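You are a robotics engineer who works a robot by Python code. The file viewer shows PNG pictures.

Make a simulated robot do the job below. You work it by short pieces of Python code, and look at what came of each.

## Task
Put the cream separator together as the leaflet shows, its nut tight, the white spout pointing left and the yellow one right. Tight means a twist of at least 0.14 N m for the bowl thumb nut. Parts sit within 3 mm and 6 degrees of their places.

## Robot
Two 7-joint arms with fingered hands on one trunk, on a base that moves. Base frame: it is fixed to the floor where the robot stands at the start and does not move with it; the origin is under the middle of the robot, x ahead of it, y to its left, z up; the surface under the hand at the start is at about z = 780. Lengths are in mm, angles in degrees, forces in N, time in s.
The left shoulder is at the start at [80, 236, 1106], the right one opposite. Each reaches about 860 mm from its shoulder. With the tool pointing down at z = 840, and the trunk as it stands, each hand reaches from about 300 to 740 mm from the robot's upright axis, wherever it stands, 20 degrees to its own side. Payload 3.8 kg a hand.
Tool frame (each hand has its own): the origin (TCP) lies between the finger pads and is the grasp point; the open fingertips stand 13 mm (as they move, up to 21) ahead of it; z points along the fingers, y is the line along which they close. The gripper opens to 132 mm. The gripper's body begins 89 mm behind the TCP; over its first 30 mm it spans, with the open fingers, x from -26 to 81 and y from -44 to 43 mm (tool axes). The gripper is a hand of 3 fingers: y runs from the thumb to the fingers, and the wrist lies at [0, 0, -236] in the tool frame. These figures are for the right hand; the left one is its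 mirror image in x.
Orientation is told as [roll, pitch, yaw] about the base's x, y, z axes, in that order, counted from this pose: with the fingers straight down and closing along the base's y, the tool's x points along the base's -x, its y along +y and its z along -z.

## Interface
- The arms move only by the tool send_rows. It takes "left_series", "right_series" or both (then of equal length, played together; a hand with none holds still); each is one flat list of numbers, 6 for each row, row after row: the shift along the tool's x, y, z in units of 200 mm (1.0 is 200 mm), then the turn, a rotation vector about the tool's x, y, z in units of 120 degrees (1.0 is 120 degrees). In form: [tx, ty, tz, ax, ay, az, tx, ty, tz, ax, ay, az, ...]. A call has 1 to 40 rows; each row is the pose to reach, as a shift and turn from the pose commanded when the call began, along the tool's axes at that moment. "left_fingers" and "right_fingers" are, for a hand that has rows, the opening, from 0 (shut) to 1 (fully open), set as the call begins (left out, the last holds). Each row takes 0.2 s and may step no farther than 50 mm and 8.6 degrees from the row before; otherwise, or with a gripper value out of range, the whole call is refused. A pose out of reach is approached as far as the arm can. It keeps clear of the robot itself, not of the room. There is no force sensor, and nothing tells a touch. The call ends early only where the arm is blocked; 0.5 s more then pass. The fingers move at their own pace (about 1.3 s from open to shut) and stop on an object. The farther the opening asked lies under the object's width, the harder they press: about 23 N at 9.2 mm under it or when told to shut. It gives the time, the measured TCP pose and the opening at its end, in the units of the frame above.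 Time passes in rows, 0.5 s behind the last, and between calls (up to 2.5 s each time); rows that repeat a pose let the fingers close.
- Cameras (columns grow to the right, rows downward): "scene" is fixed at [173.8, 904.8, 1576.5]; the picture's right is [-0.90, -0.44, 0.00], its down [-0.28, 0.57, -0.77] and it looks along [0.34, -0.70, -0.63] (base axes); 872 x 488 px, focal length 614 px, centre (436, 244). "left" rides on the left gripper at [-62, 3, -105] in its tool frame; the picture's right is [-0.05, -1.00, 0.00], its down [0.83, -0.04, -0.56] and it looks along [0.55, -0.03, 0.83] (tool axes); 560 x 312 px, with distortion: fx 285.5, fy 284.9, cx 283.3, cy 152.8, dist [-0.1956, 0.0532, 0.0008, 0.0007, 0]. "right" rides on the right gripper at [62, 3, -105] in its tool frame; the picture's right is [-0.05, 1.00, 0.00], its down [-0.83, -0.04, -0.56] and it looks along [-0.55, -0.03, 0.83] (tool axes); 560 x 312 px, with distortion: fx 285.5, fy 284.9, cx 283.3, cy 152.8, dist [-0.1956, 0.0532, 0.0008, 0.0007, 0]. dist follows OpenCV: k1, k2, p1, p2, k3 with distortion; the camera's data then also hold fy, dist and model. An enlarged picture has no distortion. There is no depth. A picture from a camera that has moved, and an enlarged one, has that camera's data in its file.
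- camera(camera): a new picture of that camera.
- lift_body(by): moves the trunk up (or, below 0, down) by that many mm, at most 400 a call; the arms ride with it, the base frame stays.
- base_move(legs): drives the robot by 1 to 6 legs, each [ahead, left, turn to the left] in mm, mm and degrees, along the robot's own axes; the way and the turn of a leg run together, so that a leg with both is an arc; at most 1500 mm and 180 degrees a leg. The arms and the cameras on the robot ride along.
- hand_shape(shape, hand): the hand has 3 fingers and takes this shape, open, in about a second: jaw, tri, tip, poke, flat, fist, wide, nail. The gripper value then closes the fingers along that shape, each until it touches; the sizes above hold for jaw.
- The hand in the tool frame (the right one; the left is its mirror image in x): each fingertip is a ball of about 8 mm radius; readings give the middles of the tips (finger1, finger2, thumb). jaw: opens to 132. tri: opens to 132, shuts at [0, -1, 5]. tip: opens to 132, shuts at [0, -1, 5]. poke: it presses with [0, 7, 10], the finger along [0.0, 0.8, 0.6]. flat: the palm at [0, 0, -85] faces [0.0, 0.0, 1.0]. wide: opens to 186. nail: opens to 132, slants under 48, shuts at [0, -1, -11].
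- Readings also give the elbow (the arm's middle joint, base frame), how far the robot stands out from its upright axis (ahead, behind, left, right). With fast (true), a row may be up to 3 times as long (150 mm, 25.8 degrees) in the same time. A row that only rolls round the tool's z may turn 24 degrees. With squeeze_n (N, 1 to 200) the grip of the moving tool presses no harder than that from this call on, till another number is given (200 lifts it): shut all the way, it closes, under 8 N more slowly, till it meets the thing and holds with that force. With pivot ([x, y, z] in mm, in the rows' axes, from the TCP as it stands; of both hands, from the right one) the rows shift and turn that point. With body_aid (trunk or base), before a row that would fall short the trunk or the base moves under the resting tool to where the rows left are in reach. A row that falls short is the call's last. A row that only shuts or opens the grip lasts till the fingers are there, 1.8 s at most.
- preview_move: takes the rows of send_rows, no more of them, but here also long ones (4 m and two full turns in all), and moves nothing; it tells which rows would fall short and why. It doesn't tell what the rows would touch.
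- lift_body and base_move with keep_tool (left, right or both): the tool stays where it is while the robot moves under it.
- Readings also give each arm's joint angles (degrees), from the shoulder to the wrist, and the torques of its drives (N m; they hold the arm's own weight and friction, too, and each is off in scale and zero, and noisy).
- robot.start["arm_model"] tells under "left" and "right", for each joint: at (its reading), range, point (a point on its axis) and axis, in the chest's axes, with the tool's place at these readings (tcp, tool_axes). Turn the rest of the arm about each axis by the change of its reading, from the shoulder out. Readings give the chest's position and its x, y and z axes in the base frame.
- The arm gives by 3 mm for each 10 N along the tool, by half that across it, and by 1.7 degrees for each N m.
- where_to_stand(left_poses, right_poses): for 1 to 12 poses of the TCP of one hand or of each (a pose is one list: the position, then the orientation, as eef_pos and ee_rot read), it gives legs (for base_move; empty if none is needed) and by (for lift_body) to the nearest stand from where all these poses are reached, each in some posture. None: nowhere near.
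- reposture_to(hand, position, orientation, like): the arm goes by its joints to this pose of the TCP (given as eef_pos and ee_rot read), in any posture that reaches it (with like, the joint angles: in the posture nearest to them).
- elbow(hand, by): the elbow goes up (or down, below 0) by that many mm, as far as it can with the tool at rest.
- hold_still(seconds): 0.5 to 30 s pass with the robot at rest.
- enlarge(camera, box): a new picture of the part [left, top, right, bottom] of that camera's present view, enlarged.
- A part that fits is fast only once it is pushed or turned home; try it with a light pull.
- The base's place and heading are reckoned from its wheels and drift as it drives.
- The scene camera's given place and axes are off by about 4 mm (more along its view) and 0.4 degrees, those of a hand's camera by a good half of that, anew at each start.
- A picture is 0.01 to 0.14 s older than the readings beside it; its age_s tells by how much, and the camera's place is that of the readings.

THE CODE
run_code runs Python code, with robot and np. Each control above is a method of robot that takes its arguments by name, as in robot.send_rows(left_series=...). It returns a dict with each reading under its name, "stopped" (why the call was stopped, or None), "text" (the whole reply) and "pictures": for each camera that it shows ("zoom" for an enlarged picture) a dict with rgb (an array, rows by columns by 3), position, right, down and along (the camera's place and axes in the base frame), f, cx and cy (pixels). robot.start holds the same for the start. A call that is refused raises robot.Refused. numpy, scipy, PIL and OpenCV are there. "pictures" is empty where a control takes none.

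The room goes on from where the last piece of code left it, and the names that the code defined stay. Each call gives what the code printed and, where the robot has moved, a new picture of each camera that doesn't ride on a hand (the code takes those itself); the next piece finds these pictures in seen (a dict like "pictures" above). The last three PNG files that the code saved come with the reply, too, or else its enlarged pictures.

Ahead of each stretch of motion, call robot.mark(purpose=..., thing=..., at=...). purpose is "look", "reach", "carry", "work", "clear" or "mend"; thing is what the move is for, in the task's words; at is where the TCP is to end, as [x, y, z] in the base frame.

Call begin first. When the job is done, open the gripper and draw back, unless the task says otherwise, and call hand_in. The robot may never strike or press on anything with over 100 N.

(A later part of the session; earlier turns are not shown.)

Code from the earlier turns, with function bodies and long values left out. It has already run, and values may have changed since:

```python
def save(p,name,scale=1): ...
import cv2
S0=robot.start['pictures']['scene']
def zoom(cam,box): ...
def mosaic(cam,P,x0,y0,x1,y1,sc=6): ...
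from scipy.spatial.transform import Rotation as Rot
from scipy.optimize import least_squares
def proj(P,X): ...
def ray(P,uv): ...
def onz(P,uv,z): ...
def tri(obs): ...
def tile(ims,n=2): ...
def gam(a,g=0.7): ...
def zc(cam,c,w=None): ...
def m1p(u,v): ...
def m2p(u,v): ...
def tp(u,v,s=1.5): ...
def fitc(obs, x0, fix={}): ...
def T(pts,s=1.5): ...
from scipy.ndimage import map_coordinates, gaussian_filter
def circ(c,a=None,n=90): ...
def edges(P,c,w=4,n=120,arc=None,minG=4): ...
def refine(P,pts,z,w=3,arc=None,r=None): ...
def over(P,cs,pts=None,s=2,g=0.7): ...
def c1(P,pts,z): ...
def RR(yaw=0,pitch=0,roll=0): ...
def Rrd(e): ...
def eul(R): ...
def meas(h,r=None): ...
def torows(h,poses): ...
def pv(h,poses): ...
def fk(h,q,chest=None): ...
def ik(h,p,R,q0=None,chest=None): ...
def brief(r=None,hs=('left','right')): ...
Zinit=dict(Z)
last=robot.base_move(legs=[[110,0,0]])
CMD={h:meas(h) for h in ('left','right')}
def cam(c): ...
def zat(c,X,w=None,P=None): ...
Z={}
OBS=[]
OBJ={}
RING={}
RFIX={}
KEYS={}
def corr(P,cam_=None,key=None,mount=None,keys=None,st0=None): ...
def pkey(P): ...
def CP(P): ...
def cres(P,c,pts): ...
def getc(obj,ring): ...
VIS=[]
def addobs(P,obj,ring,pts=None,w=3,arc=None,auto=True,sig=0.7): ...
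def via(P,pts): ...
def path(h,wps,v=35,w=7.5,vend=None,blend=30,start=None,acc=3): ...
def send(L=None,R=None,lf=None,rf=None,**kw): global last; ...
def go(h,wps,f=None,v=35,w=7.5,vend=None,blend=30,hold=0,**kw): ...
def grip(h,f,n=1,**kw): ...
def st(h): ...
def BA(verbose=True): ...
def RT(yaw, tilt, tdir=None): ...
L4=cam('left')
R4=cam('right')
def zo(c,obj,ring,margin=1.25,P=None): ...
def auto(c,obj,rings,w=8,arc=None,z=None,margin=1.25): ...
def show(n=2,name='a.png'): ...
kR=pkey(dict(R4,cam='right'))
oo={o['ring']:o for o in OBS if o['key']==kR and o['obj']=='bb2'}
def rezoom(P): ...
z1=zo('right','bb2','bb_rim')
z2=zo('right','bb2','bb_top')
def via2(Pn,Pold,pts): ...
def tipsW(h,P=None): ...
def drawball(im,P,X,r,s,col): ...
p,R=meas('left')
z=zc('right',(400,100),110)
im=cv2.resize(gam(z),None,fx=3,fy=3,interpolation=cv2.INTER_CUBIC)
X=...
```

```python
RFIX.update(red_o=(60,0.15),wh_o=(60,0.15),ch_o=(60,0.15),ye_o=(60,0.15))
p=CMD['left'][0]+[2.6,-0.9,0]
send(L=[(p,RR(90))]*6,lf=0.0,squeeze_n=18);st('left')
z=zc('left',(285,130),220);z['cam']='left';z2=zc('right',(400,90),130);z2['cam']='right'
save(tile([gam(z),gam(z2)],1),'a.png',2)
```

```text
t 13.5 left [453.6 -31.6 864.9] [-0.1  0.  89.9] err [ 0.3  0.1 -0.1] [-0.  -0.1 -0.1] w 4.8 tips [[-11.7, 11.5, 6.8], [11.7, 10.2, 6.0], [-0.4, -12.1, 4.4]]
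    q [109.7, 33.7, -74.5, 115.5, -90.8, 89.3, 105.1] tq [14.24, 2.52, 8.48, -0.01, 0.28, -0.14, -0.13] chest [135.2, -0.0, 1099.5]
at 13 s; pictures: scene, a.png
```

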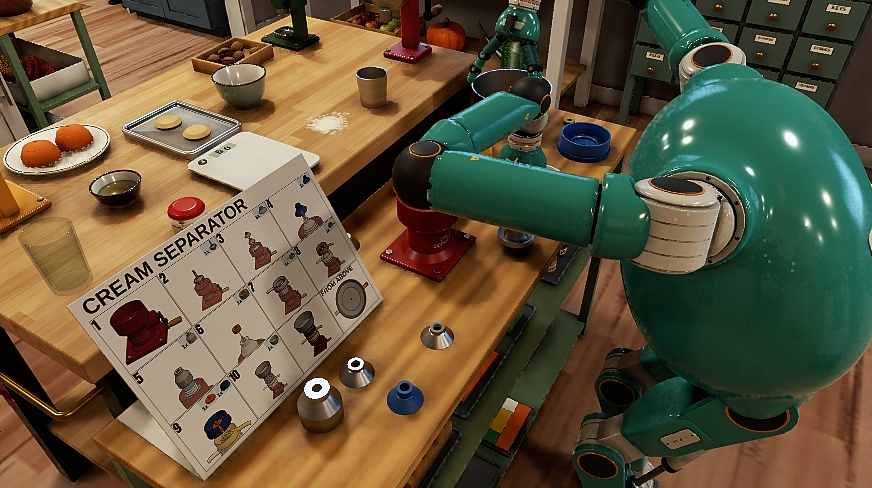

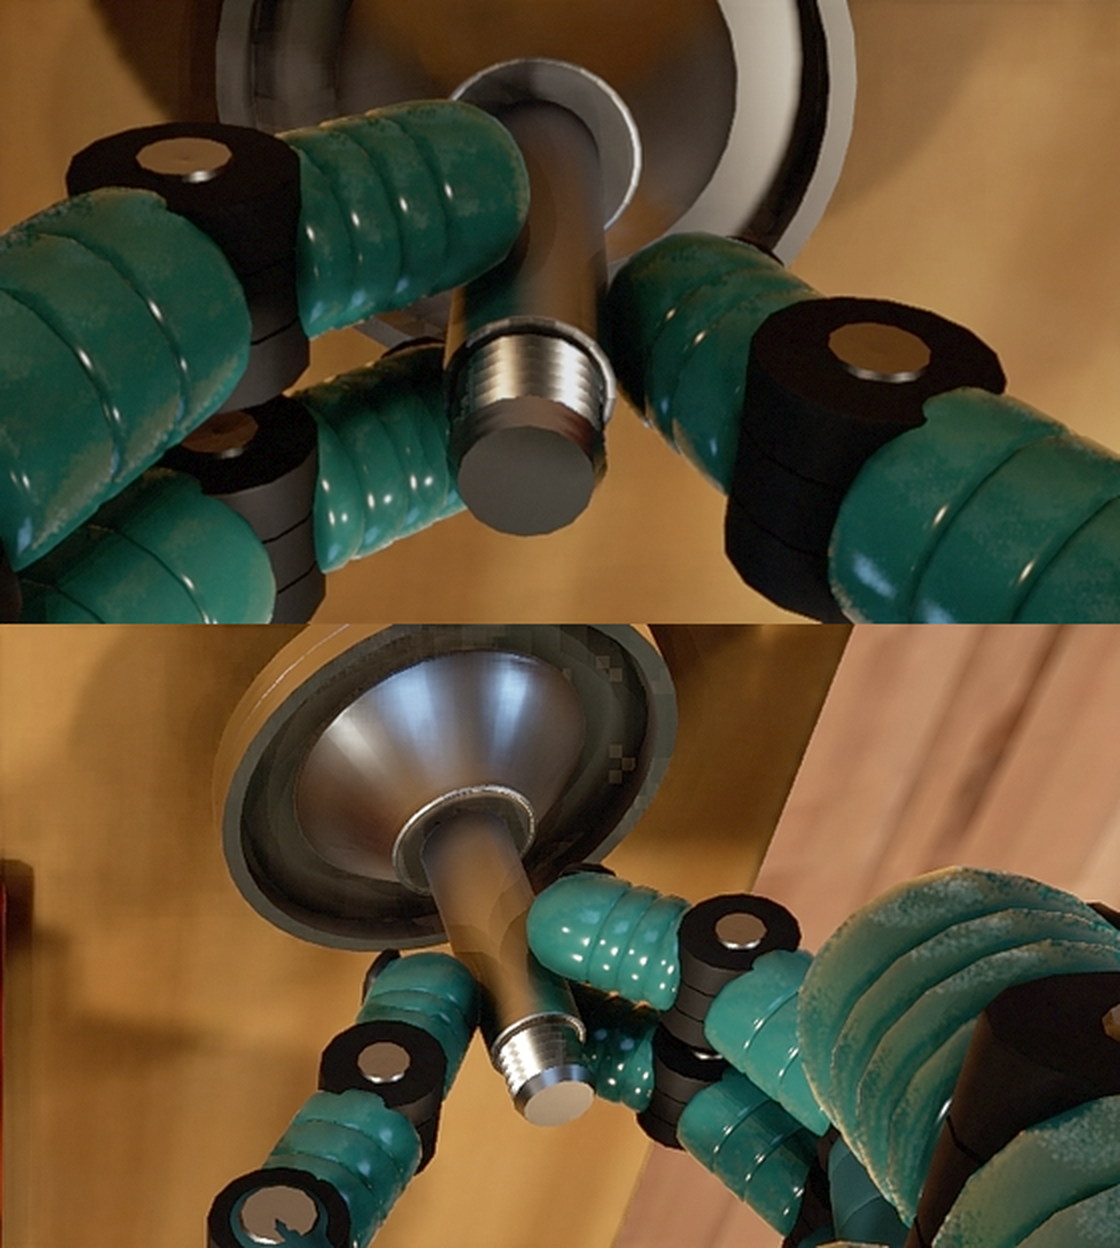

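```python
robot.mark(purpose='carry',thing='bowl base',at=[601,62,1012])
p0=CMD['left'][0]
go('left',[((p0[0],p0[1],1028),RR(90)),((601.5,62.5,1028),RR(60)),((601.5,62.5,1012),RR(60))],v=32,blend=40,vend=5)
L5=cam('left');R5=cam('right')
save(tile([gam(L5),gam(R5)],1),'a.png',2)
z=zc('right',(297,195),140);z['cam']='right';Z['r_h']=z;save(gam(z),'b.png',2.5)
```

```text
t 16.8 left [ 600.5   62.9 1012.6] [-0.1 -0.1 60. ] err [-1.   0.4  0.6] [ 0.  -0.1 -0. ] w 3.8 tips [[-12.0, 9.9, 4.7], [11.7, 7.0, 3.7], [0.3, -7.9, 2.4]]
    q [119.0, 48.9, -67.0, 92.1, -77.7, 101.1, 41.6] tq [16.37, 3.75, 8.96, -1.25, 0.05, -0.12, -0.06] chest [133.7, 0.4, 1103.3]
at 17 s; pictures: scene, a.png, b.png
```

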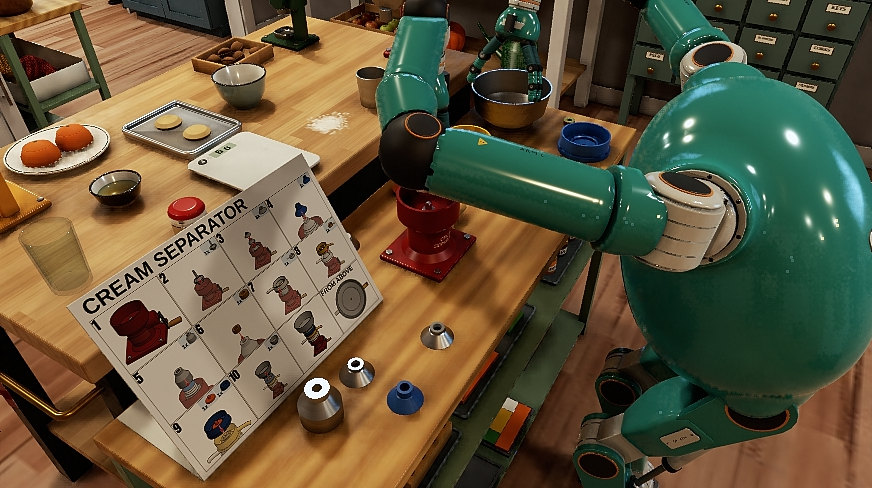

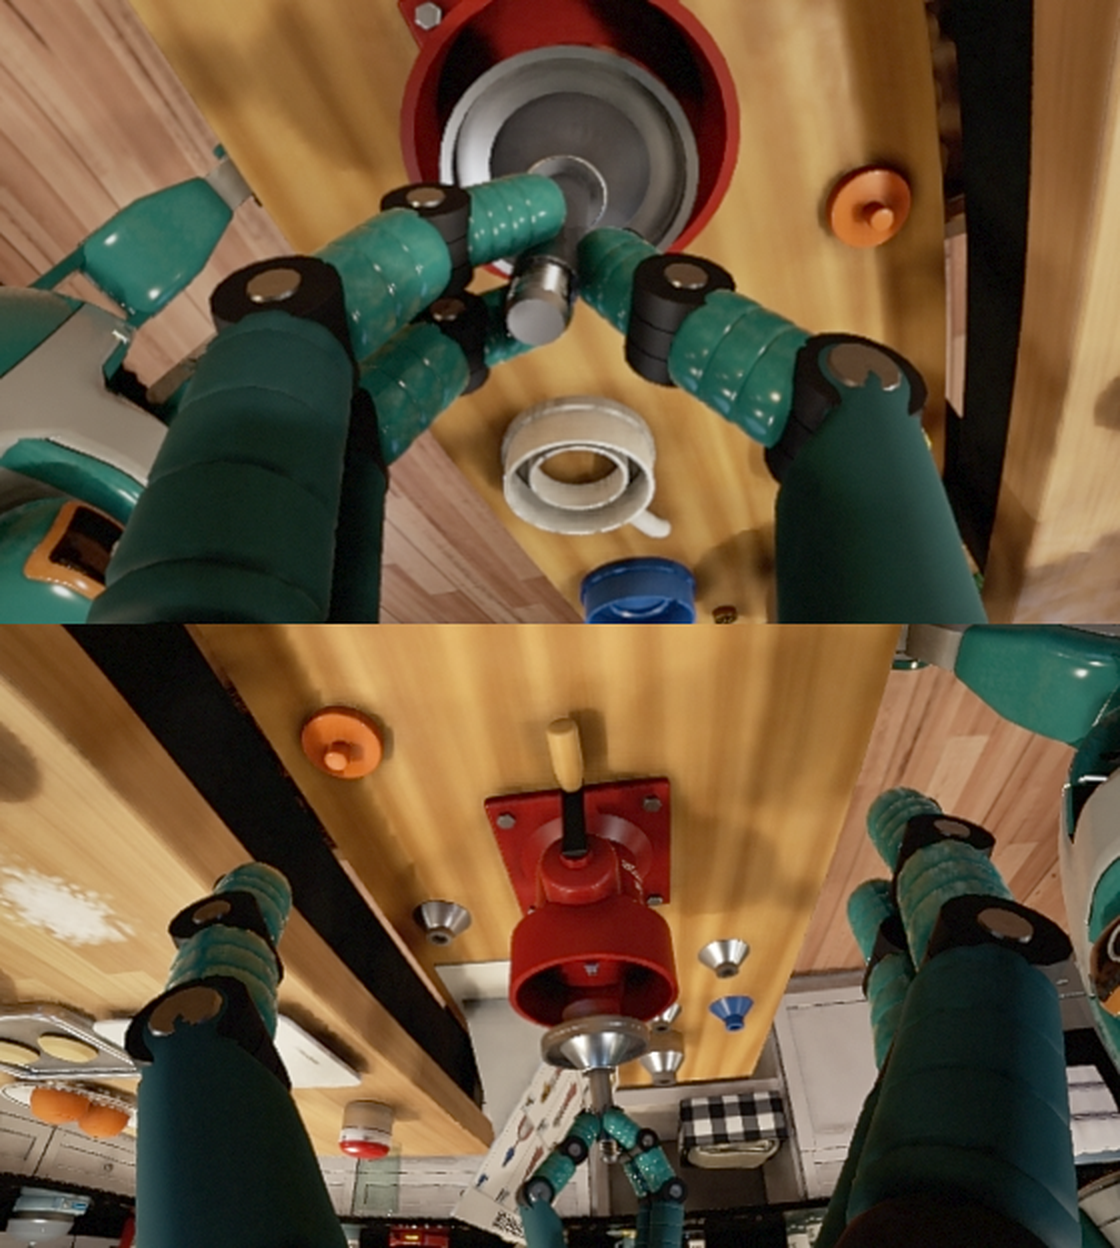

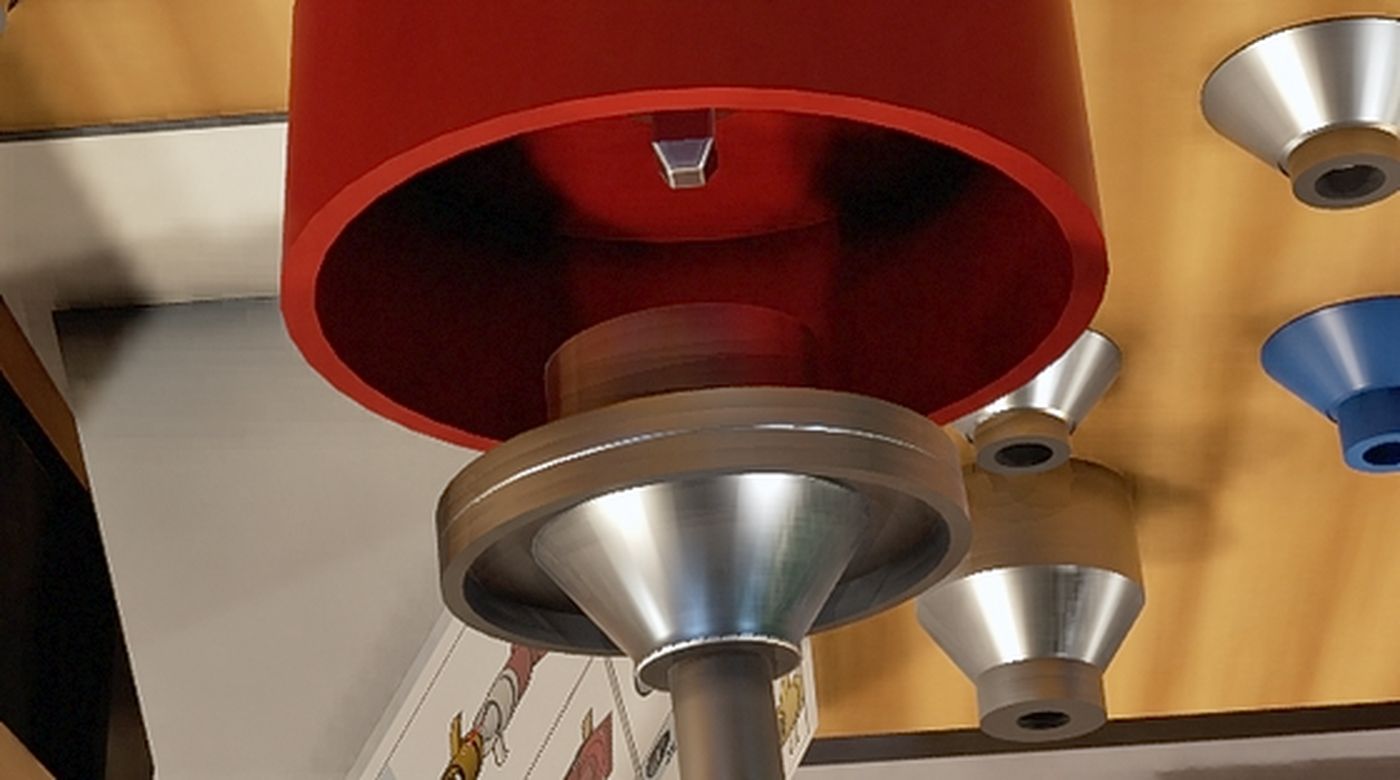

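```python
def frame(ax):
    n=np.array([ax[0],ax[1],1.]);n/=np.linalg.norm(n);u=np.cross([0,1.,0],n);u/=np.linalg.norm(u);return u,np.cross(n,u),n
def circ3(B,h,r,a):
    u,v,n=frame(B[3:5]);return B[:3]+h*n+r*(np.cos(a)[:,None]*u+np.sin(a)[:,None]*v)
AA=np.linspace(0,2*np.pi,360,endpoint=False)
def res3(P,B,h,r,pts):
    p=proj(P,circ3(B,h,r,AA));k=((pts[:,None]-p[None])**2).sum(2).argmin(1)
    t=p[(k+1)%360]-p[k-1];t/=np.linalg.norm(t,axis=1,keepdims=True);d=pts-p[k]
    return d[:,0]*t[:,1]-d[:,1]*t[:,0]
def edges3(P,B,h,r,w=2,arc=None,n=100,minG=3):
    a=np.linspace(0,2*np.pi,n,endpoint=False) if arc is None else np.radians(np.linspace(arc[0],arc[1],n))
    p=proj(P,circ3(B,h,r,a));t=proj(P,circ3(B,h,r,a+1e-3))-p;t/=np.linalg.norm(t,axis=1,keepdims=True);nn=np.stack([t[:,1],-t[:,0]],1)
    im=gaussian_filter(P['rgb'].astype(float),(0.8,0.8,0));H,W=im.shape[:2];s=np.arange(-w,w+0.01,0.25);out=[]
    for pi,ni in zip(p,nn):
        q=pi+s[:,None]*ni
        if q.min()<2 or q[:,0].max()>W-2 or q[:,1].max()>H-2: continue
        v=np.stack([map_coordinates(im[...,k],[q[:,1]-0.5,q[:,0]-0.5],order=1) for k in range(3)],1)
        g=gaussian_filter(np.linalg.norm(np.gradient(v,0.25,axis=0),axis=1),1.5);k=g.argmax()
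        if 0<k<len(s)-1 and g[k]>minG: out.append(q[k])
    return np.array(out).reshape(-1,2)
def fitB(obs,B0,refine=True,tiltsig=0.3,vis=True):
    """obs: (P, ring or (h,r), pts, arc)"""
    O=[(CP(o[0]),*(RING[o[1]] if isinstance(o[1],str) else o[1]),None if o[2] is None else np.array(o[2],float),o[3] if len(o)>3 else None) for o in obs]
    B0=np.array(B0,float)
    def solve(O,B):
        f=lambda B:np.concatenate([res3(P,B,h,r,pts)*min(1,np.sqrt(12/len(pts))) for P,h,r,pts,_ in O if pts is not None and len(pts)]+[(B[3:]-B0[3:])/tiltsig,(B[:3]-B0[:3])/50])
        return least_squares(f,B,loss='soft_l1',f_scale=0.4,x_scale=[1,1,1,.02,.02],diff_step=None)
    s=solve(O,B0)
    if refine:
        for w in (3,2):
            O=[(P,h,r,edges3(P,s.x,h,r,w,arc) if arc!='keep' else pts,arc) for P,h,r,pts,arc in O];s=solve(O,s.x)
    B=s.x
    print('B',B[:3],'tilt deg',np.degrees(B[3:]),'res',[(len(pts),round(float(np.median(np.abs(res3(P,B,h,r,pts)))),2)) for P,h,r,pts,_ in O if pts is not None and len(pts)])
    if vis:
        ims={}
        for (P,h,r,pts,_),o in zip(O,obs):
            sc=1 if P['cam']=='scene' else 1.5
            im=ims.setdefault(id(o[0]),cv2.resize(gam(P),None,fx=sc,fy=sc,interpolation=cv2.INTER_CUBIC))
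            for q in proj(P,circ3(B,h,r,AA[::6])): cv2.circle(im,(int(q[0]*sc),int(q[1]*sc)),1,(0,255,0),-1)
        VIS.extend(ims.values())
    return B
def at(B,h): return B[:3]+h*frame(B[3:5])[2]
zl=zc('left',(285,90),320);zl['cam']='left';zr=zc('right',(298,232),150);zr['cam']='right'
save(tile([gam(zl),gam(zr)],1),'b.png',2)
auto('right','stand','red_o',arc=(150,390));auto('left','stand','red_o',w=8);auto('left','wh','wh_o');auto('right','d1','d_top');auto('right','d3',['d_top','d_foot'],margin=3)
show();BA(['stand','red_o'])
```

```text
stand red_o [599.   59.2 918.1  60.1] 0.08 20
stand red_o [599.7  62.4 918.1  60.3] 0.03 20
wh wh_o [ 467.1 -217.7  821.4   60.2] 0.09 20
d1 d_top [483.1 261.4 802.5  12.5] 0.01 20
d3 d_top [756.7 121.7 802.5  12.5] 0.03 20
d3 d_foot [756.6 121.6 777.8  29.3] 0.13 20
mount scene -0.61 -2.25 -0.57 -0.45 -0.04 -0.01 | sd 1.76 1.47 1.84 0.05 0.08 0.07
mount left -1.08 0.79 6.35 0.01 -0.03 -0.01 | sd 0.59 0.85 1.06 0.05 0.07 0.08
mount right -1.22 1.89 2.85 -0.03 -0.10 0.03 | sd 0.70 0.99 1.02 0.05 0.07 0.07
table 777.9 sd 1.3
 obj stand 599.77 60.56 | sd 0.52 0.54
 ring red_o 140.26 60.08 | sd 0.38 0.09
 key right 538.80 -299.70 1103.20 : 0.85 0.72 0.15 0.03 -0.00 -0.03
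 key right 539.20 -299.50 1102.80 : 0.70 0.44 0.31 0.02 -0.00 -0.01
 key left 629.00 121.10 1117.70 : -0.13 -1.16 -0.18 -0.02 0.00 0.01
bad: [('left', 'bd', 'bd_foot', 2.6), ('scene', 'ch', 'ch_foot', 2.1)]
at 17 s; pictures: b.png, a.png
```

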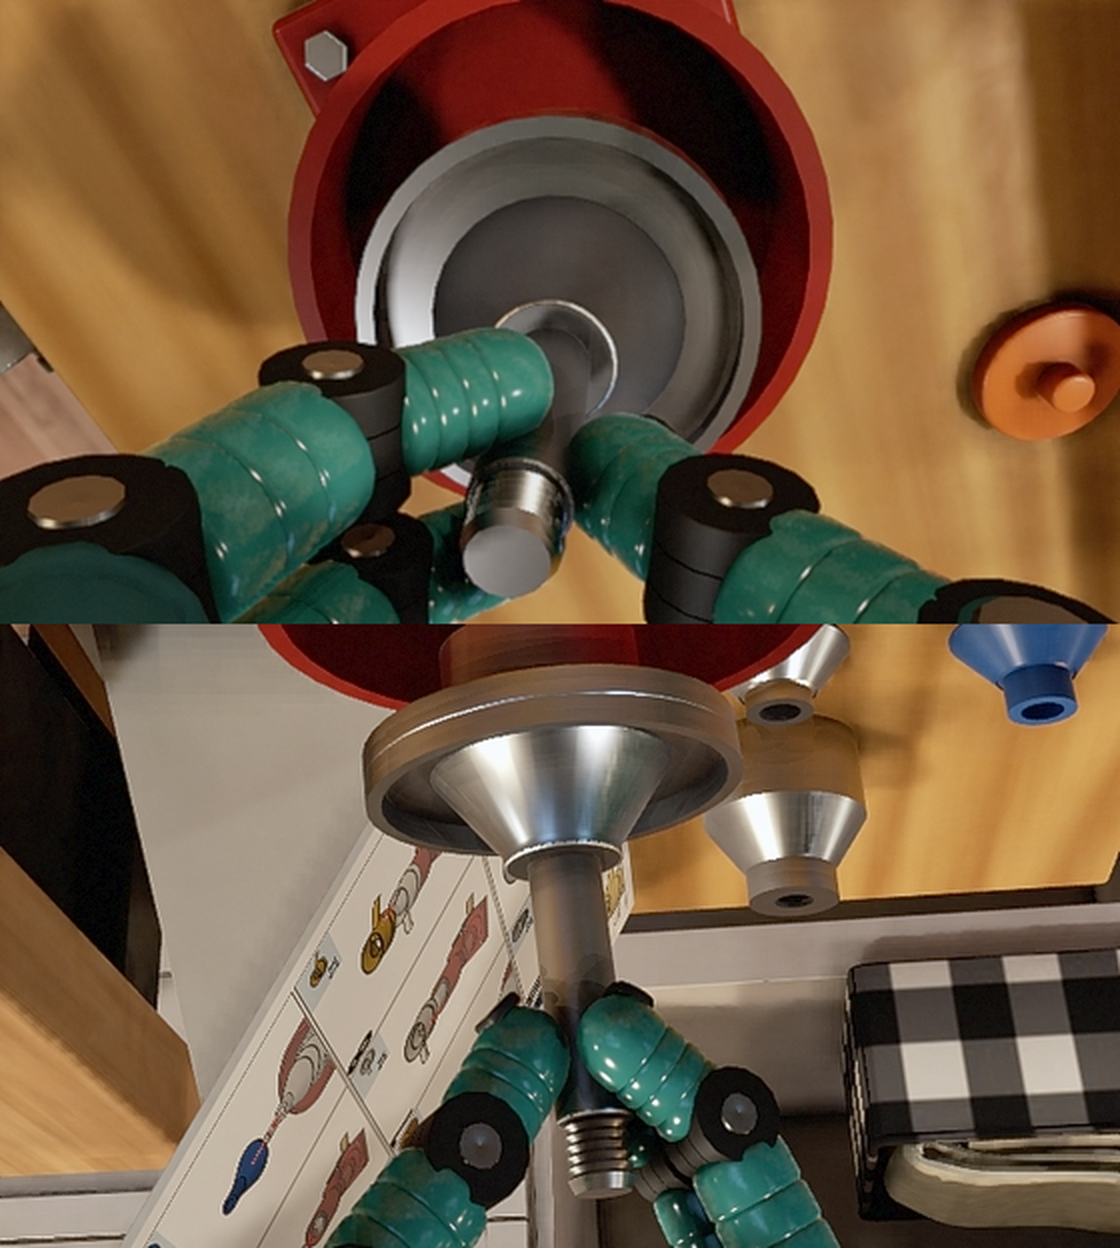

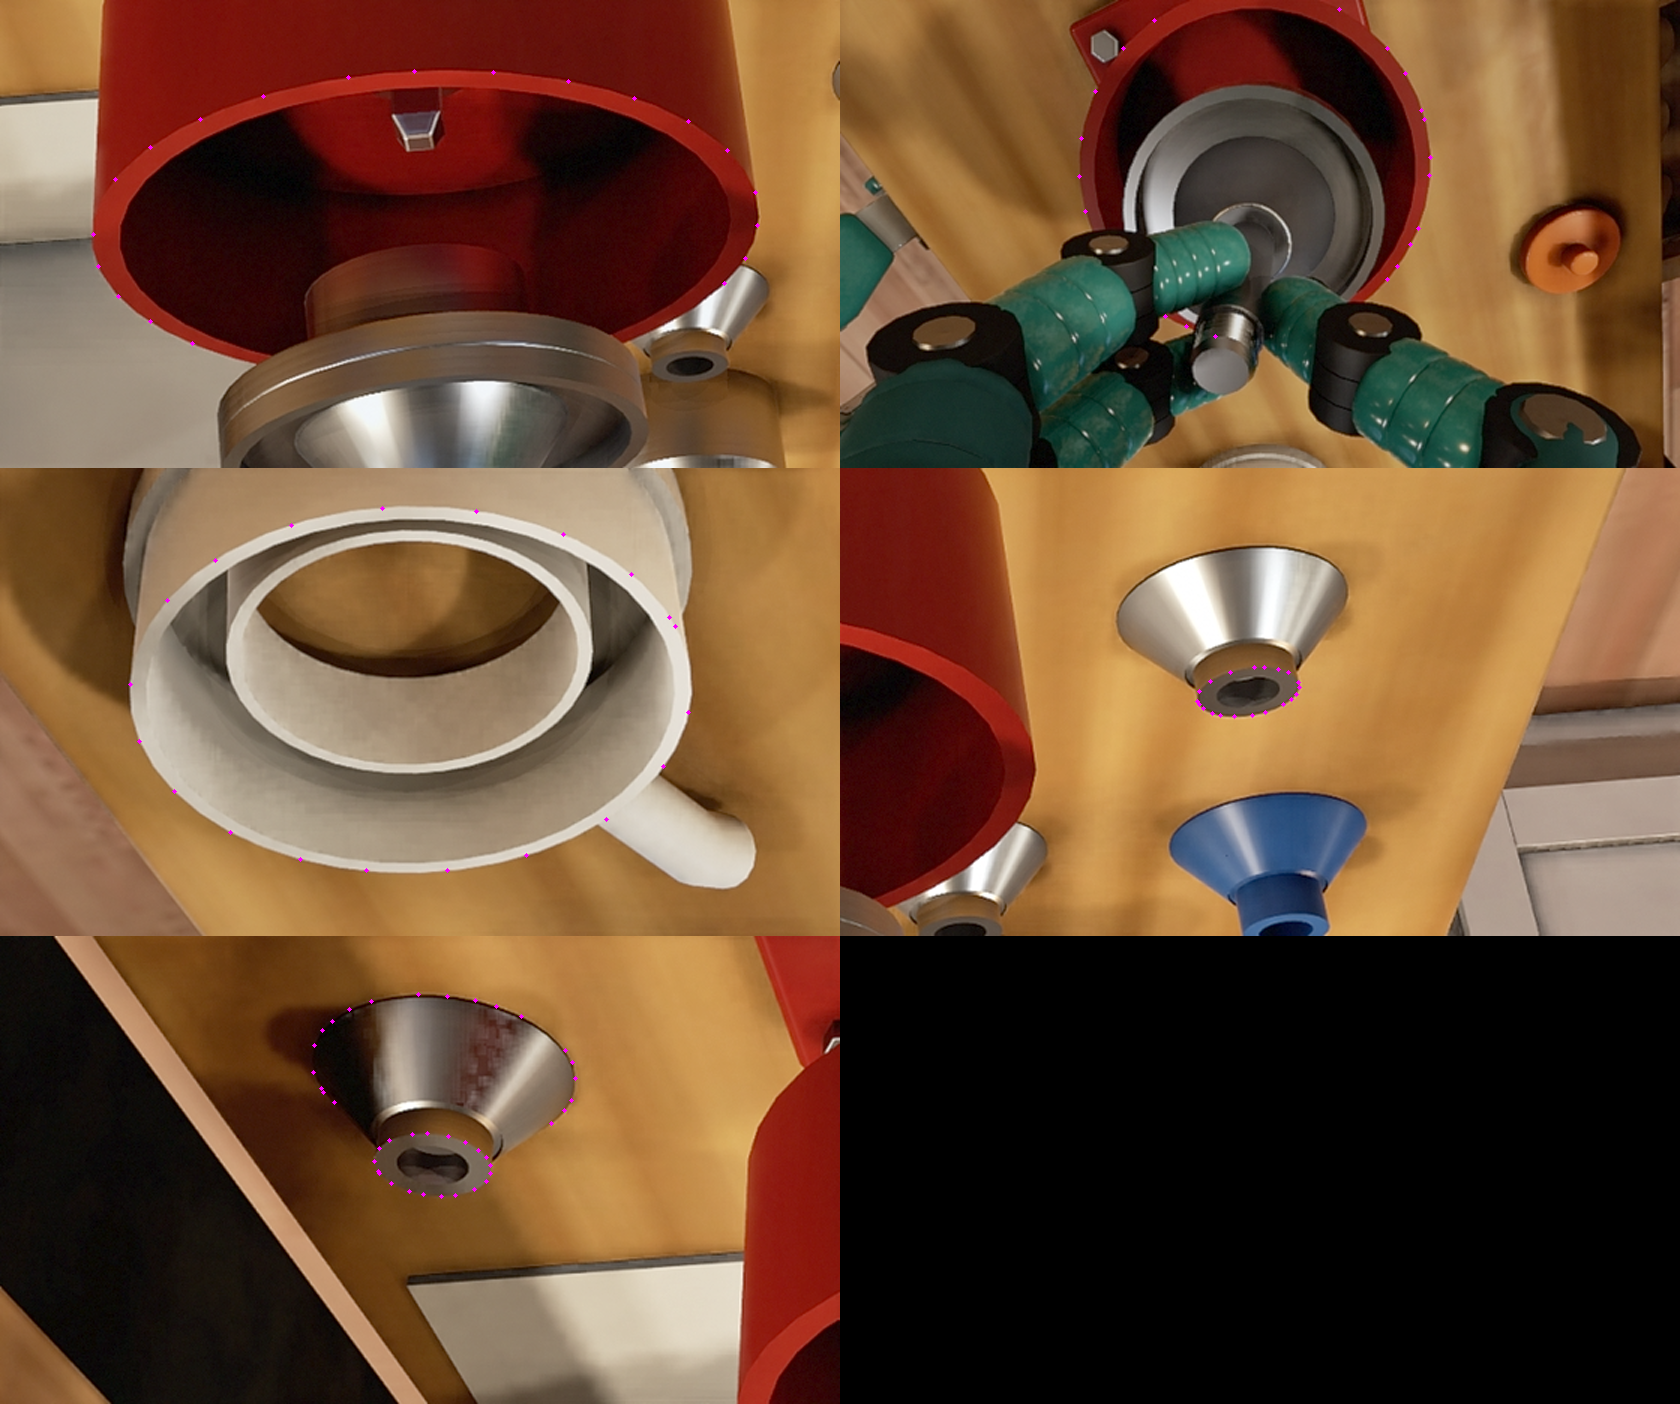

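```python
def A2(pts,dy=0,s=2): return (np.array(pts,float)-[0,dy])/s
B=fitB([(zl,'bb_rim',A2([(355,310),(420,170),(560,115),(700,170),(762,315),(715,440)])),
        (zl,'bb_top',A2([(463,560),(505,524),(550,556),(507,596)])),
        (zr,'bb_rim',A2([(366,803),(450,738),(600,710),(744,768),(690,820),(440,848)],624)),
        (zr,'bb_top',A2([(574,1193),(600,1184),(626,1188),(600,1198)],624))],[600,61,925,0,0])
show()
print('top',at(B,104.7),'grip',at(B,82))
# spindle heights along the stand axis
def axh(P,uv,xy):
    Pc=CP(P);d=ray(Pc,uv)[0];t=((np.array(xy)-Pc['position'][:2])@d[:2])/(d[:2]@d[:2]);return Pc['position']+t*d
sx=OBJ['stand'][:2]
print('sp top',axh(Zinit['s_sp'],(439,225.5),sx),axh(Z['r_sp'],tp(1168,683),sx),axh(Z['r_h'],(687/2.5,180/2.5),sx))
print('sp shoulder',axh(Zinit['s_sp'],(439,237),sx),'collar',axh(Zinit['s_sp'],(439.5,268),sx),axh(Z['r_sp'],tp(1146,656),sx))
print('square corners',onz(CP(Zinit['s_sp']),A2([(840,480),(886,493),(916,470)]),891))
```

```text
B [602.2  62.4 926.7] tilt deg [-3.8  2.7] res [(78, 0.31), (97, 0.22), (78, 0.25), (95, 0.17)]
top [ 595.3   67.4 1031. ] grip [ 596.7   66.3 1008.4]
sp top [599.7  60.5 897.3] [599.8  60.5 896.6] [599.7  60.6 897.4]
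sp shoulder [599.7  60.5 892.8] collar [599.7  60.5 880.6] [599.7  60.6 880.9]
square corners [[605.6  62.4 891. ]
 [597.4  62.3 891. ]
 [595.9  54.6 891. ]]
at 17 s; pictures: a.png
```

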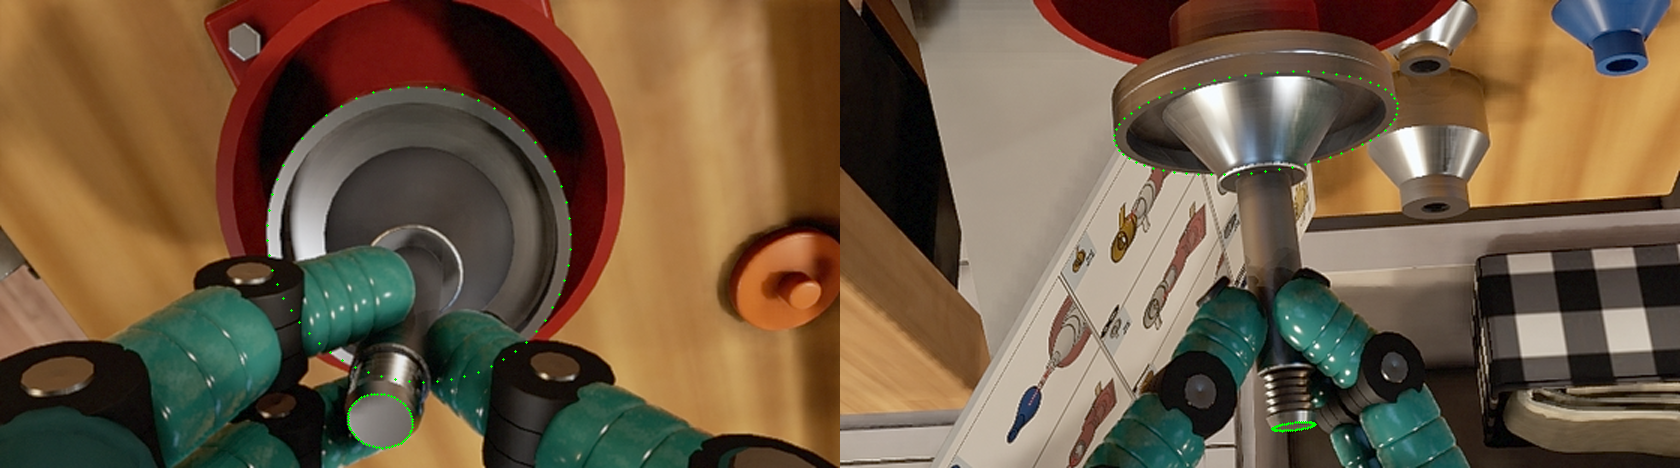

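```python
ATT={}
def attach(h,B):
    u,v,n=frame(B[3:5]);Rp=Rot.align_vectors([n],[[0,0,1.]])[0].as_matrix()
    p,R=CMD[h];ATT[h]=(R.T@(B[:3]-p),R.T@Rp)
def tool(h,pos,dyaw=0,tilt=(0,0)):
    d,Rr_=ATT[h];n=frame(np.radians(tilt))[2]
    Rp=Rot.align_vectors([n],[[0,0,1.]])[0].as_matrix()@Rot.from_euler('z',dyaw,degrees=True).as_matrix()
    R=Rp@Rr_.T;return np.array(pos,float)-R@d,R
def predB(h):
    d,Rr_=ATT[h];p,R=CMD[h];n=(R@Rr_)[:,2];return np.r_[p+R@d,n[:2]/n[2]]
def snap(P,B,ring,w=8,arc=None):
    h,r=RING[ring] if isinstance(ring,str) else ring
    Pc=CP(P);im=gaussian_filter(P['rgb'].astype(float),(1,1,0));gy,gx=np.gradient(im,axis=(0,1))
    a=np.linspace(0,2*np.pi,90,endpoint=False) if arc is None else np.radians(np.linspace(arc[0],arc[1],90))
    p=proj(Pc,circ3(B,h,r,a));t=proj(Pc,circ3(B,h,r,a+1e-3))-p;t/=np.linalg.norm(t,axis=1,keepdims=True);best=(-1,0,0)
    for du in range(-w,w+1):
        for dv in range(-w,w+1):
            u=np.round(p[:,0]+du-.5).astype(int);v=np.round(p[:,1]+dv-.5).astype(int);m=(u>0)&(v>0)&(u<im.shape[1])&(v<im.shape[0])
            s=np.sqrt(np.linalg.norm(gx[v[m],u[m]]*t[m,1:2]-gy[v[m],u[m]]*t[m,0:1],axis=1)).sum()
            if s>best[0]:best=(s,du,dv)
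    return (P,ring,p[::5]+best[1:],arc)
def zB(c,B,rings,margin=1.2):
    P=S0 if c=='scene' else cam(c);P['cam']=c
    pp=np.vstack([proj(CP(P),circ3(B,*(RING[r] if isinstance(r,str) else r),AA[::10])) for r in rings]);W,H=(872,488) if c=='scene' else (560,312)
    w=min(max(np.ptp(pp[:,0])*margin,np.ptp(pp[:,1])*margin*W/H,W/6),W)
    z=zc(c,(pp.max(0)+pp.min(0))/2,w);z['cam']=c;return z
attach('left',B);AX=np.array(OBJ['stand'][:2])
go('left',[tool('left',[*AX,912]),tool('left',[*AX,902])],v=10,w=3,blend=6,vend=2)
def lookbb(B0=None,stand=True):
    B0=predB('left') if B0 is None else B0
    if stand:
        auto('right','stand','red_o',arc=(170,370));auto('left','stand','red_o',w=8);VIS.clear();BA(False);print('stand',np.array(OBJ['stand'][:2]))
    zl=zB('left',B0,['bb_rim','bb_top']);zr=zB('right',B0,['bb_rim','bb_top'])
    B=fitB([snap(zl,B0,'bb_rim'),snap(zl,B0,'bb_top',10),snap(zr,B0,'bb_rim'),snap(zr,B0,'bb_top')],B0);print('pred',B0[:3]);show();return B
B=lookbb()
```

```text
t 18.3 left [604.7  56.  986.3] [ 4.5 -0.6 60.1] err [-0.  -0.6 -0.8] [ 0.  -0.2  0.1] w 3.7 tips [[-12.0, 9.9, 4.7], [12.2, 5.9, 4.3], [0.3, -7.9, 2.4]]
    q [117.9, 44.7, -69.3, 87.0, -77.9, 102.3, 40.0] tq [16.75, 4.02, 8.84, -0.76, 0.09, -0.03, -0.03] chest [133.7, 0.3, 1103.3]
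stand red_o [598.7  59.2 918.2  59.9] 0.07 20
stand red_o [600.1  61.  918.2  60.2] 0.04 20
stand [599.8  60.5]
B [601.1  57.4 900.3] tilt deg [-0.4  1. ] res [(71, 0.22), (84, 0.15), (90, 0.24), (87, 0.19)]
pred [599.8  60.6 902. ]
at 18 s; pictures: scene, a.png
```

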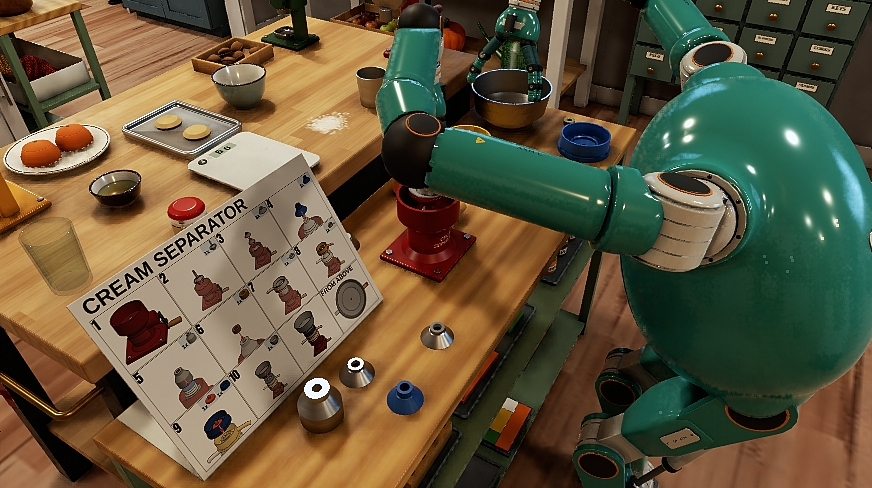

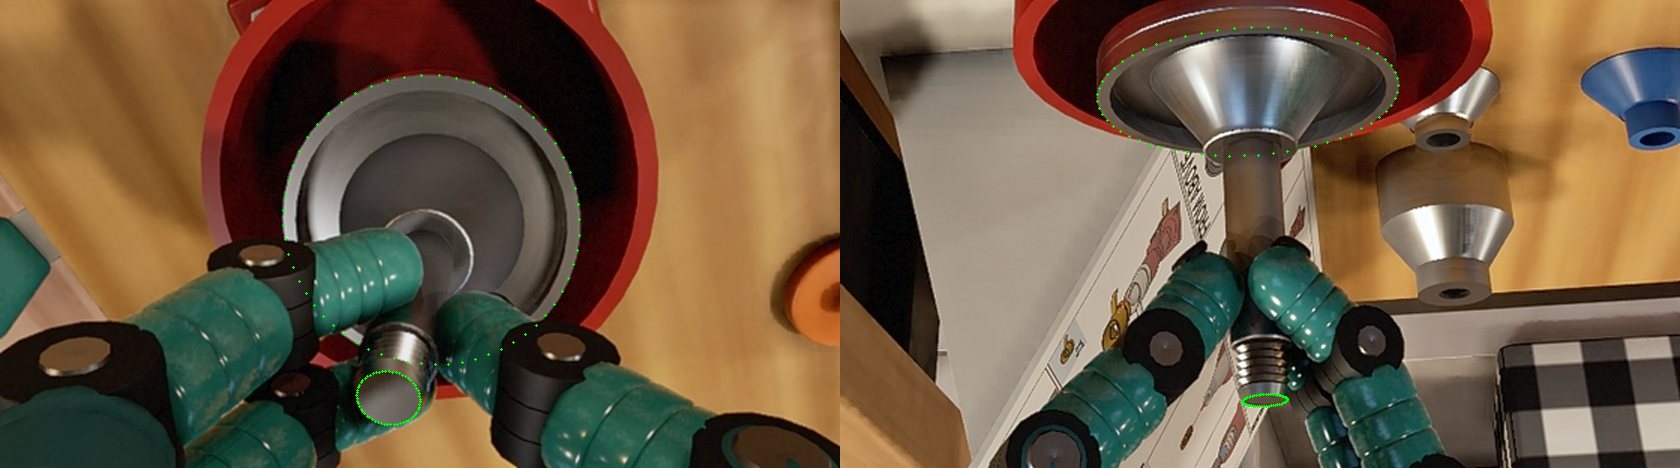

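```python
attach('left',B)
ps=[tool('left',[*AX,z]) for z in (900,899,897,895,893,891,890)]
send(L=ps);st('left')
B=lookbb()
```

```text
t 19.8 left [603.7  58.1 981.8] [ 5.1 -1.1 60.2] err [-0.3 -0.2  5. ] [-0.2 -0.3  0.2] w 2.6 tips [[-11.7, 10.7, 5.7], [11.4, 1.5, 0.7], [0.2, -5.9, 1.7]]
    q [117.6, 44.5, -69.7, 87.1, -78.2, 102.5, 40.1] tq [12.26, 1.79, 5.8, -0.69, 0.05, -0.21, -0.1] chest [132.9, -0.2, 1103.0]
stand red_o [599.   59.3 918.1  59.9] 0.06 20
stand red_o [599.   59.9 918.1  60.2] 0.07 20
stand [599.7  60.5]
B [595.8  58.8 891.8] tilt deg [1.1 1.7] res [(28, 0.78), (44, 0.59), (41, 0.57), (77, 0.64)]
pred [599.8  60.6 890. ]
at 20 s; pictures: scene, a.png
```

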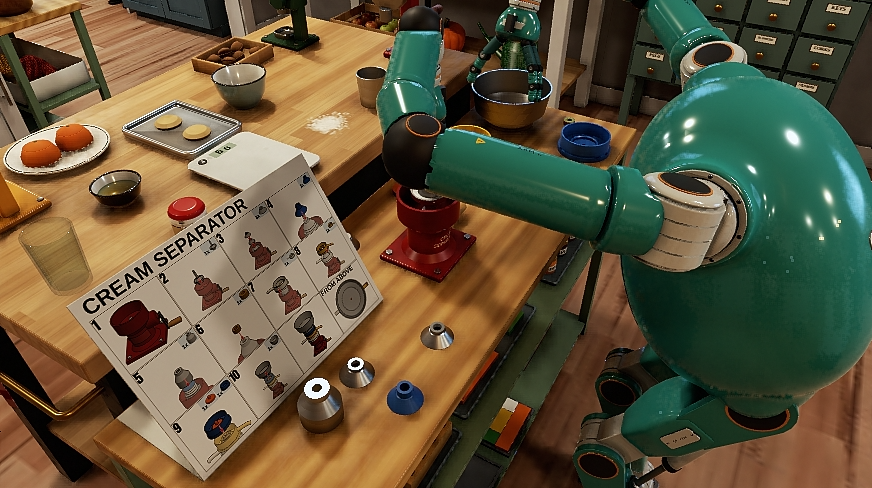

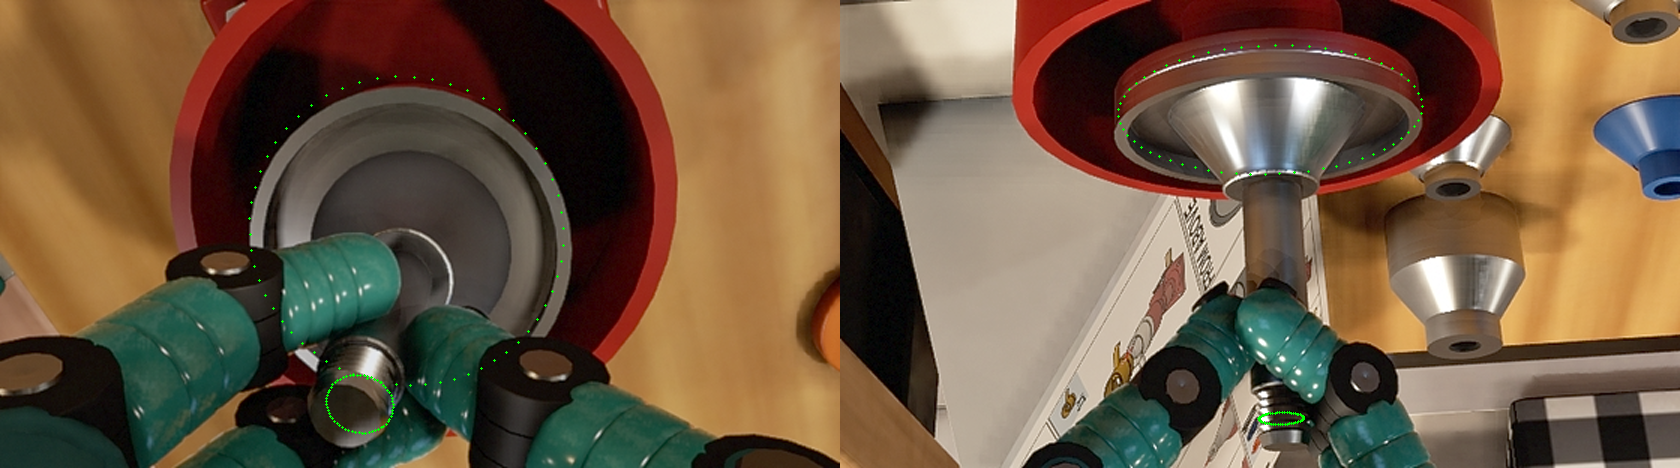

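```python
B0=predB('left');zl=zB('left',B0,['bb_rim','bb_top']);zr=zB('right',B0,['bb_rim','bb_top'])
B=fitB([(zl,'bb_rim',T([(250,235),(300,130),(410,86),(520,135),(571,250),(545,335)])),
        (zl,'bb_top',T([(322,415),(355,386),(387,415),(355,445)])),
        (zr,'bb_rim',T([(1115,133),(1180,80),(1280,65),(1380,83),(1422,125),(1370,168),(1170,175)])),
        (zr,'bb_top',T([(1260,445),(1283,439),(1306,442),(1283,450)]))],B0)
show();print(at(B,104.7))
z=zc('left',(280,150),240);save(gam(z),'b.png',2)
```

```text
B [596.6  55.6 897.7] tilt deg [0.6 4.4] res [(68, 0.26), (45, 0.51), (90, 0.23), (89, 0.27)]
[ 597.7   63.7 1002.1]
at 20 s; pictures: a.png, b.png
```

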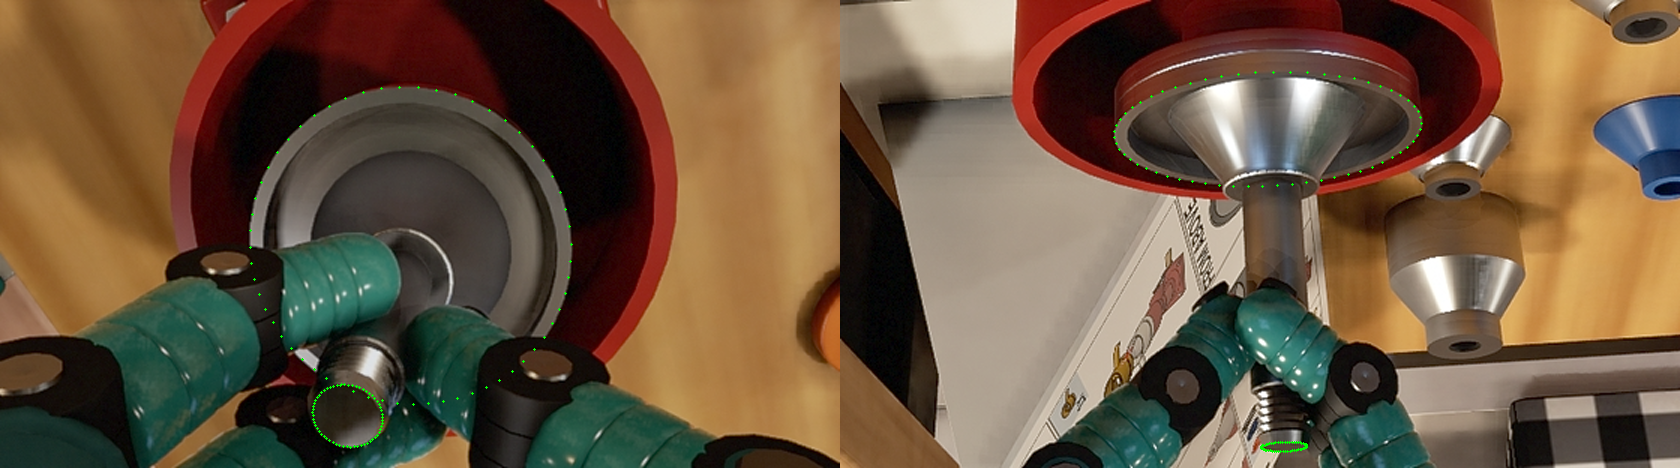

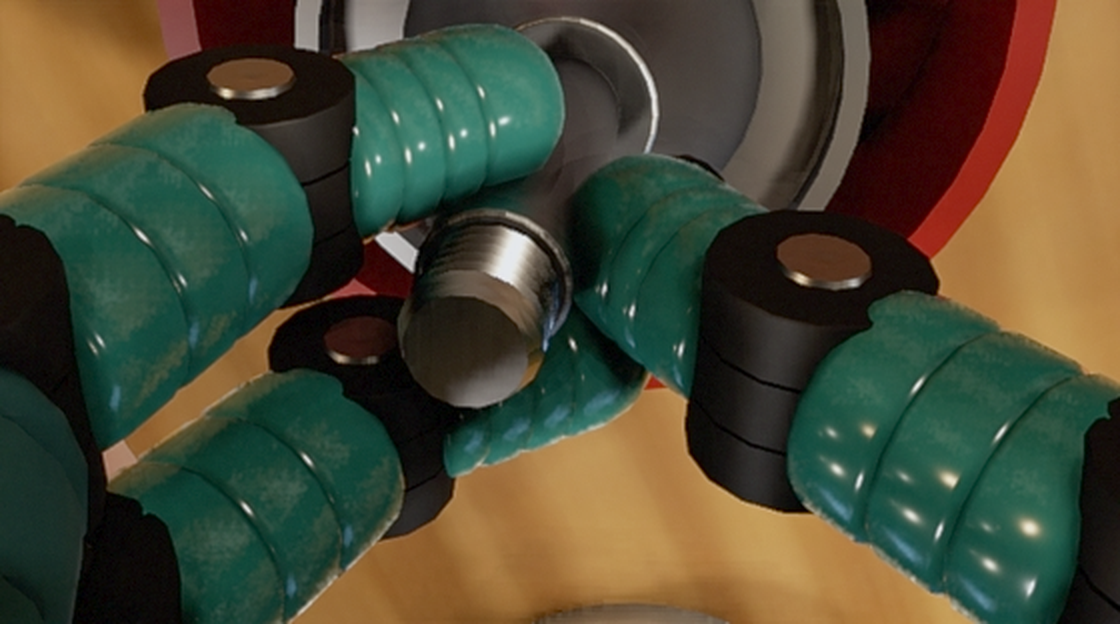

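```python
robot.mark(purpose='mend',thing='bowl base',at=[605,61,988])
p,R=CMD['left']
send(L=[(p+[0,0,5],R),(p+[0.5,1,9],R),(p+[1.5,2.5,11],R)],squeeze_n=8);st('left')
B0=B+[1.5,2.5,4,0,0];zl=zB('left',B0,['bb_rim','bb_top']);zr=zB('right',B0,['bb_rim','bb_top'])
B=fitB([snap(zl,B0,'bb_rim',12),snap(zl,B0,'bb_top',12),snap(zr,B0,'bb_rim',12),snap(zr,B0,'bb_top',12)],B0);show()
```

```text
t 20.9 left [604.5  61.8 987.9] [ 5.1 -1.2 60.2] err [-1.   1.   0.1] [-0.1 -0.4  0.2] w 0.9 tips [[-11.7, 10.7, 5.7], [11.7, 1.0, 3.2], [-0.5, -6.6, 3.3]]
    q [118.1, 44.8, -69.5, 86.4, -77.8, 103.3, 39.5] tq [16.81, 3.83, 8.6, -0.81, 0.11, -0.03, -0.03] chest [134.3, 0.3, 1102.5]
B [596.1  59.2 899.6] tilt deg [1.3 3.1] res [(52, 0.39), (85, 0.68), (34, 0.66), (40, 0.5)]
at 21 s; pictures: scene, a.png
```

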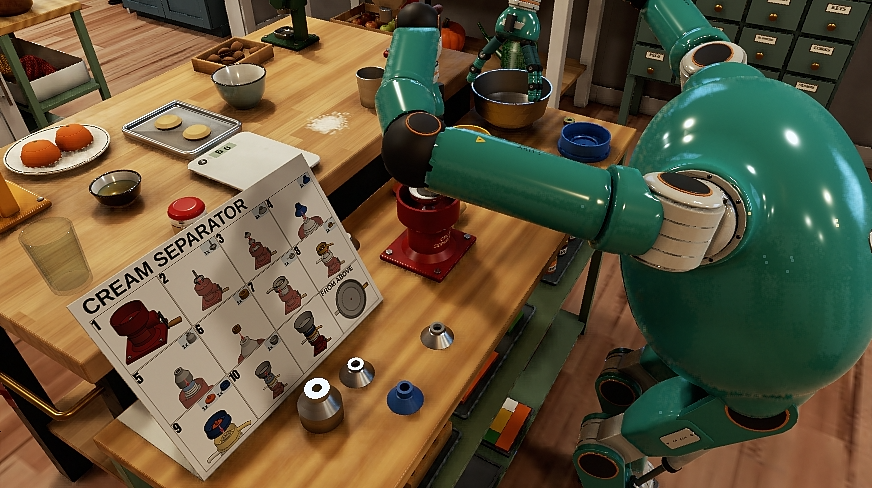

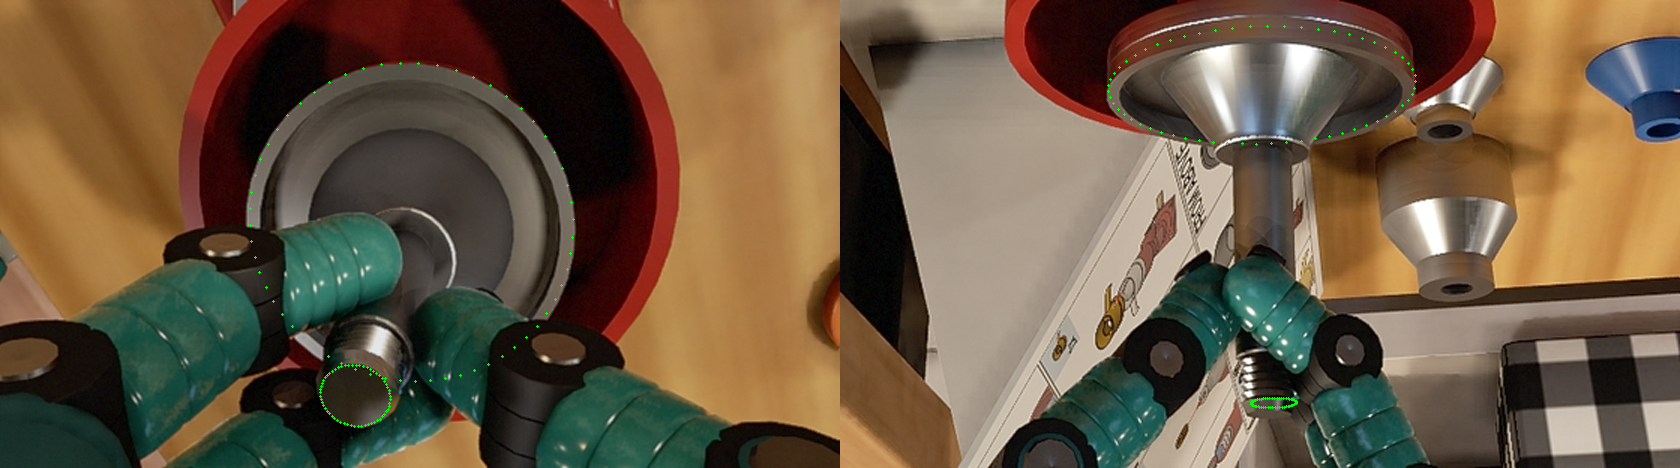

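```python
RING['bb_col']=[43,12]
addobs(Z['l_bb2'],'bb2','bb_col',np.array([(485,290),(555,237),(627,290),(500,322),(615,322)])/2,auto=False)
addobs(Z['r_bb2'],'bb2','bb_col',np.array([(483,265),(515,190),(570,168),(625,198),(545,337),(500,318)])/2,auto=False)
BA(['bb_col'])
B=fitB([(zl,'bb_rim',T([(247,215),(300,105),(410,63),(520,108),(574,225),(548,318)])),
        (zl,'bb_top',T([(322,392),(355,363),(391,395),(357,426)])),
        (zr,'bb_rim',T([(1107,100),(1180,48),(1270,34),(1370,50),(1416,92),(1370,130),(1160,137)])),
        (zr,'bb_top',T([(1251,407),(1274,402),(1297,405),(1274,412)]))],B0)
show();print(at(B,104.7))
```

```text
mount scene -0.43 -2.19 -0.59 -0.45 -0.05 -0.01 | sd 1.71 1.45 1.81 0.05 0.08 0.07
mount left -1.06 0.75 6.56 0.01 -0.02 -0.02 | sd 0.56 0.82 1.03 0.05 0.06 0.08
mount right -1.48 1.98 2.81 -0.04 -0.11 0.03 | sd 0.66 0.97 0.99 0.04 0.07 0.07
table 777.8 sd 1.3
 ring bb_col 44.70 11.25 | sd 0.44 0.07
 key left 640.20 107.70 1091.90 : -0.35 -0.51 -0.23 -0.01 0.01 0.00
 key right 538.60 -299.60 1102.70 : 0.32 -0.08 0.46 0.01 -0.01 -0.01
 key left 638.80 107.80 1088.00 : 0.46 0.39 -0.21 0.01 -0.01 0.00
bad: [('left', 'bd', 'bd_foot', 2.6), ('scene', 'ch', 'ch_foot', 2.1)]
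B [596.   58.9 901.9] tilt deg [1.9 3.9] res [(62, 0.29), (88, 0.18), (87, 0.4), (70, 0.32)]
[ 599.5   66.  1006.2]
at 21 s; pictures: a.png
```

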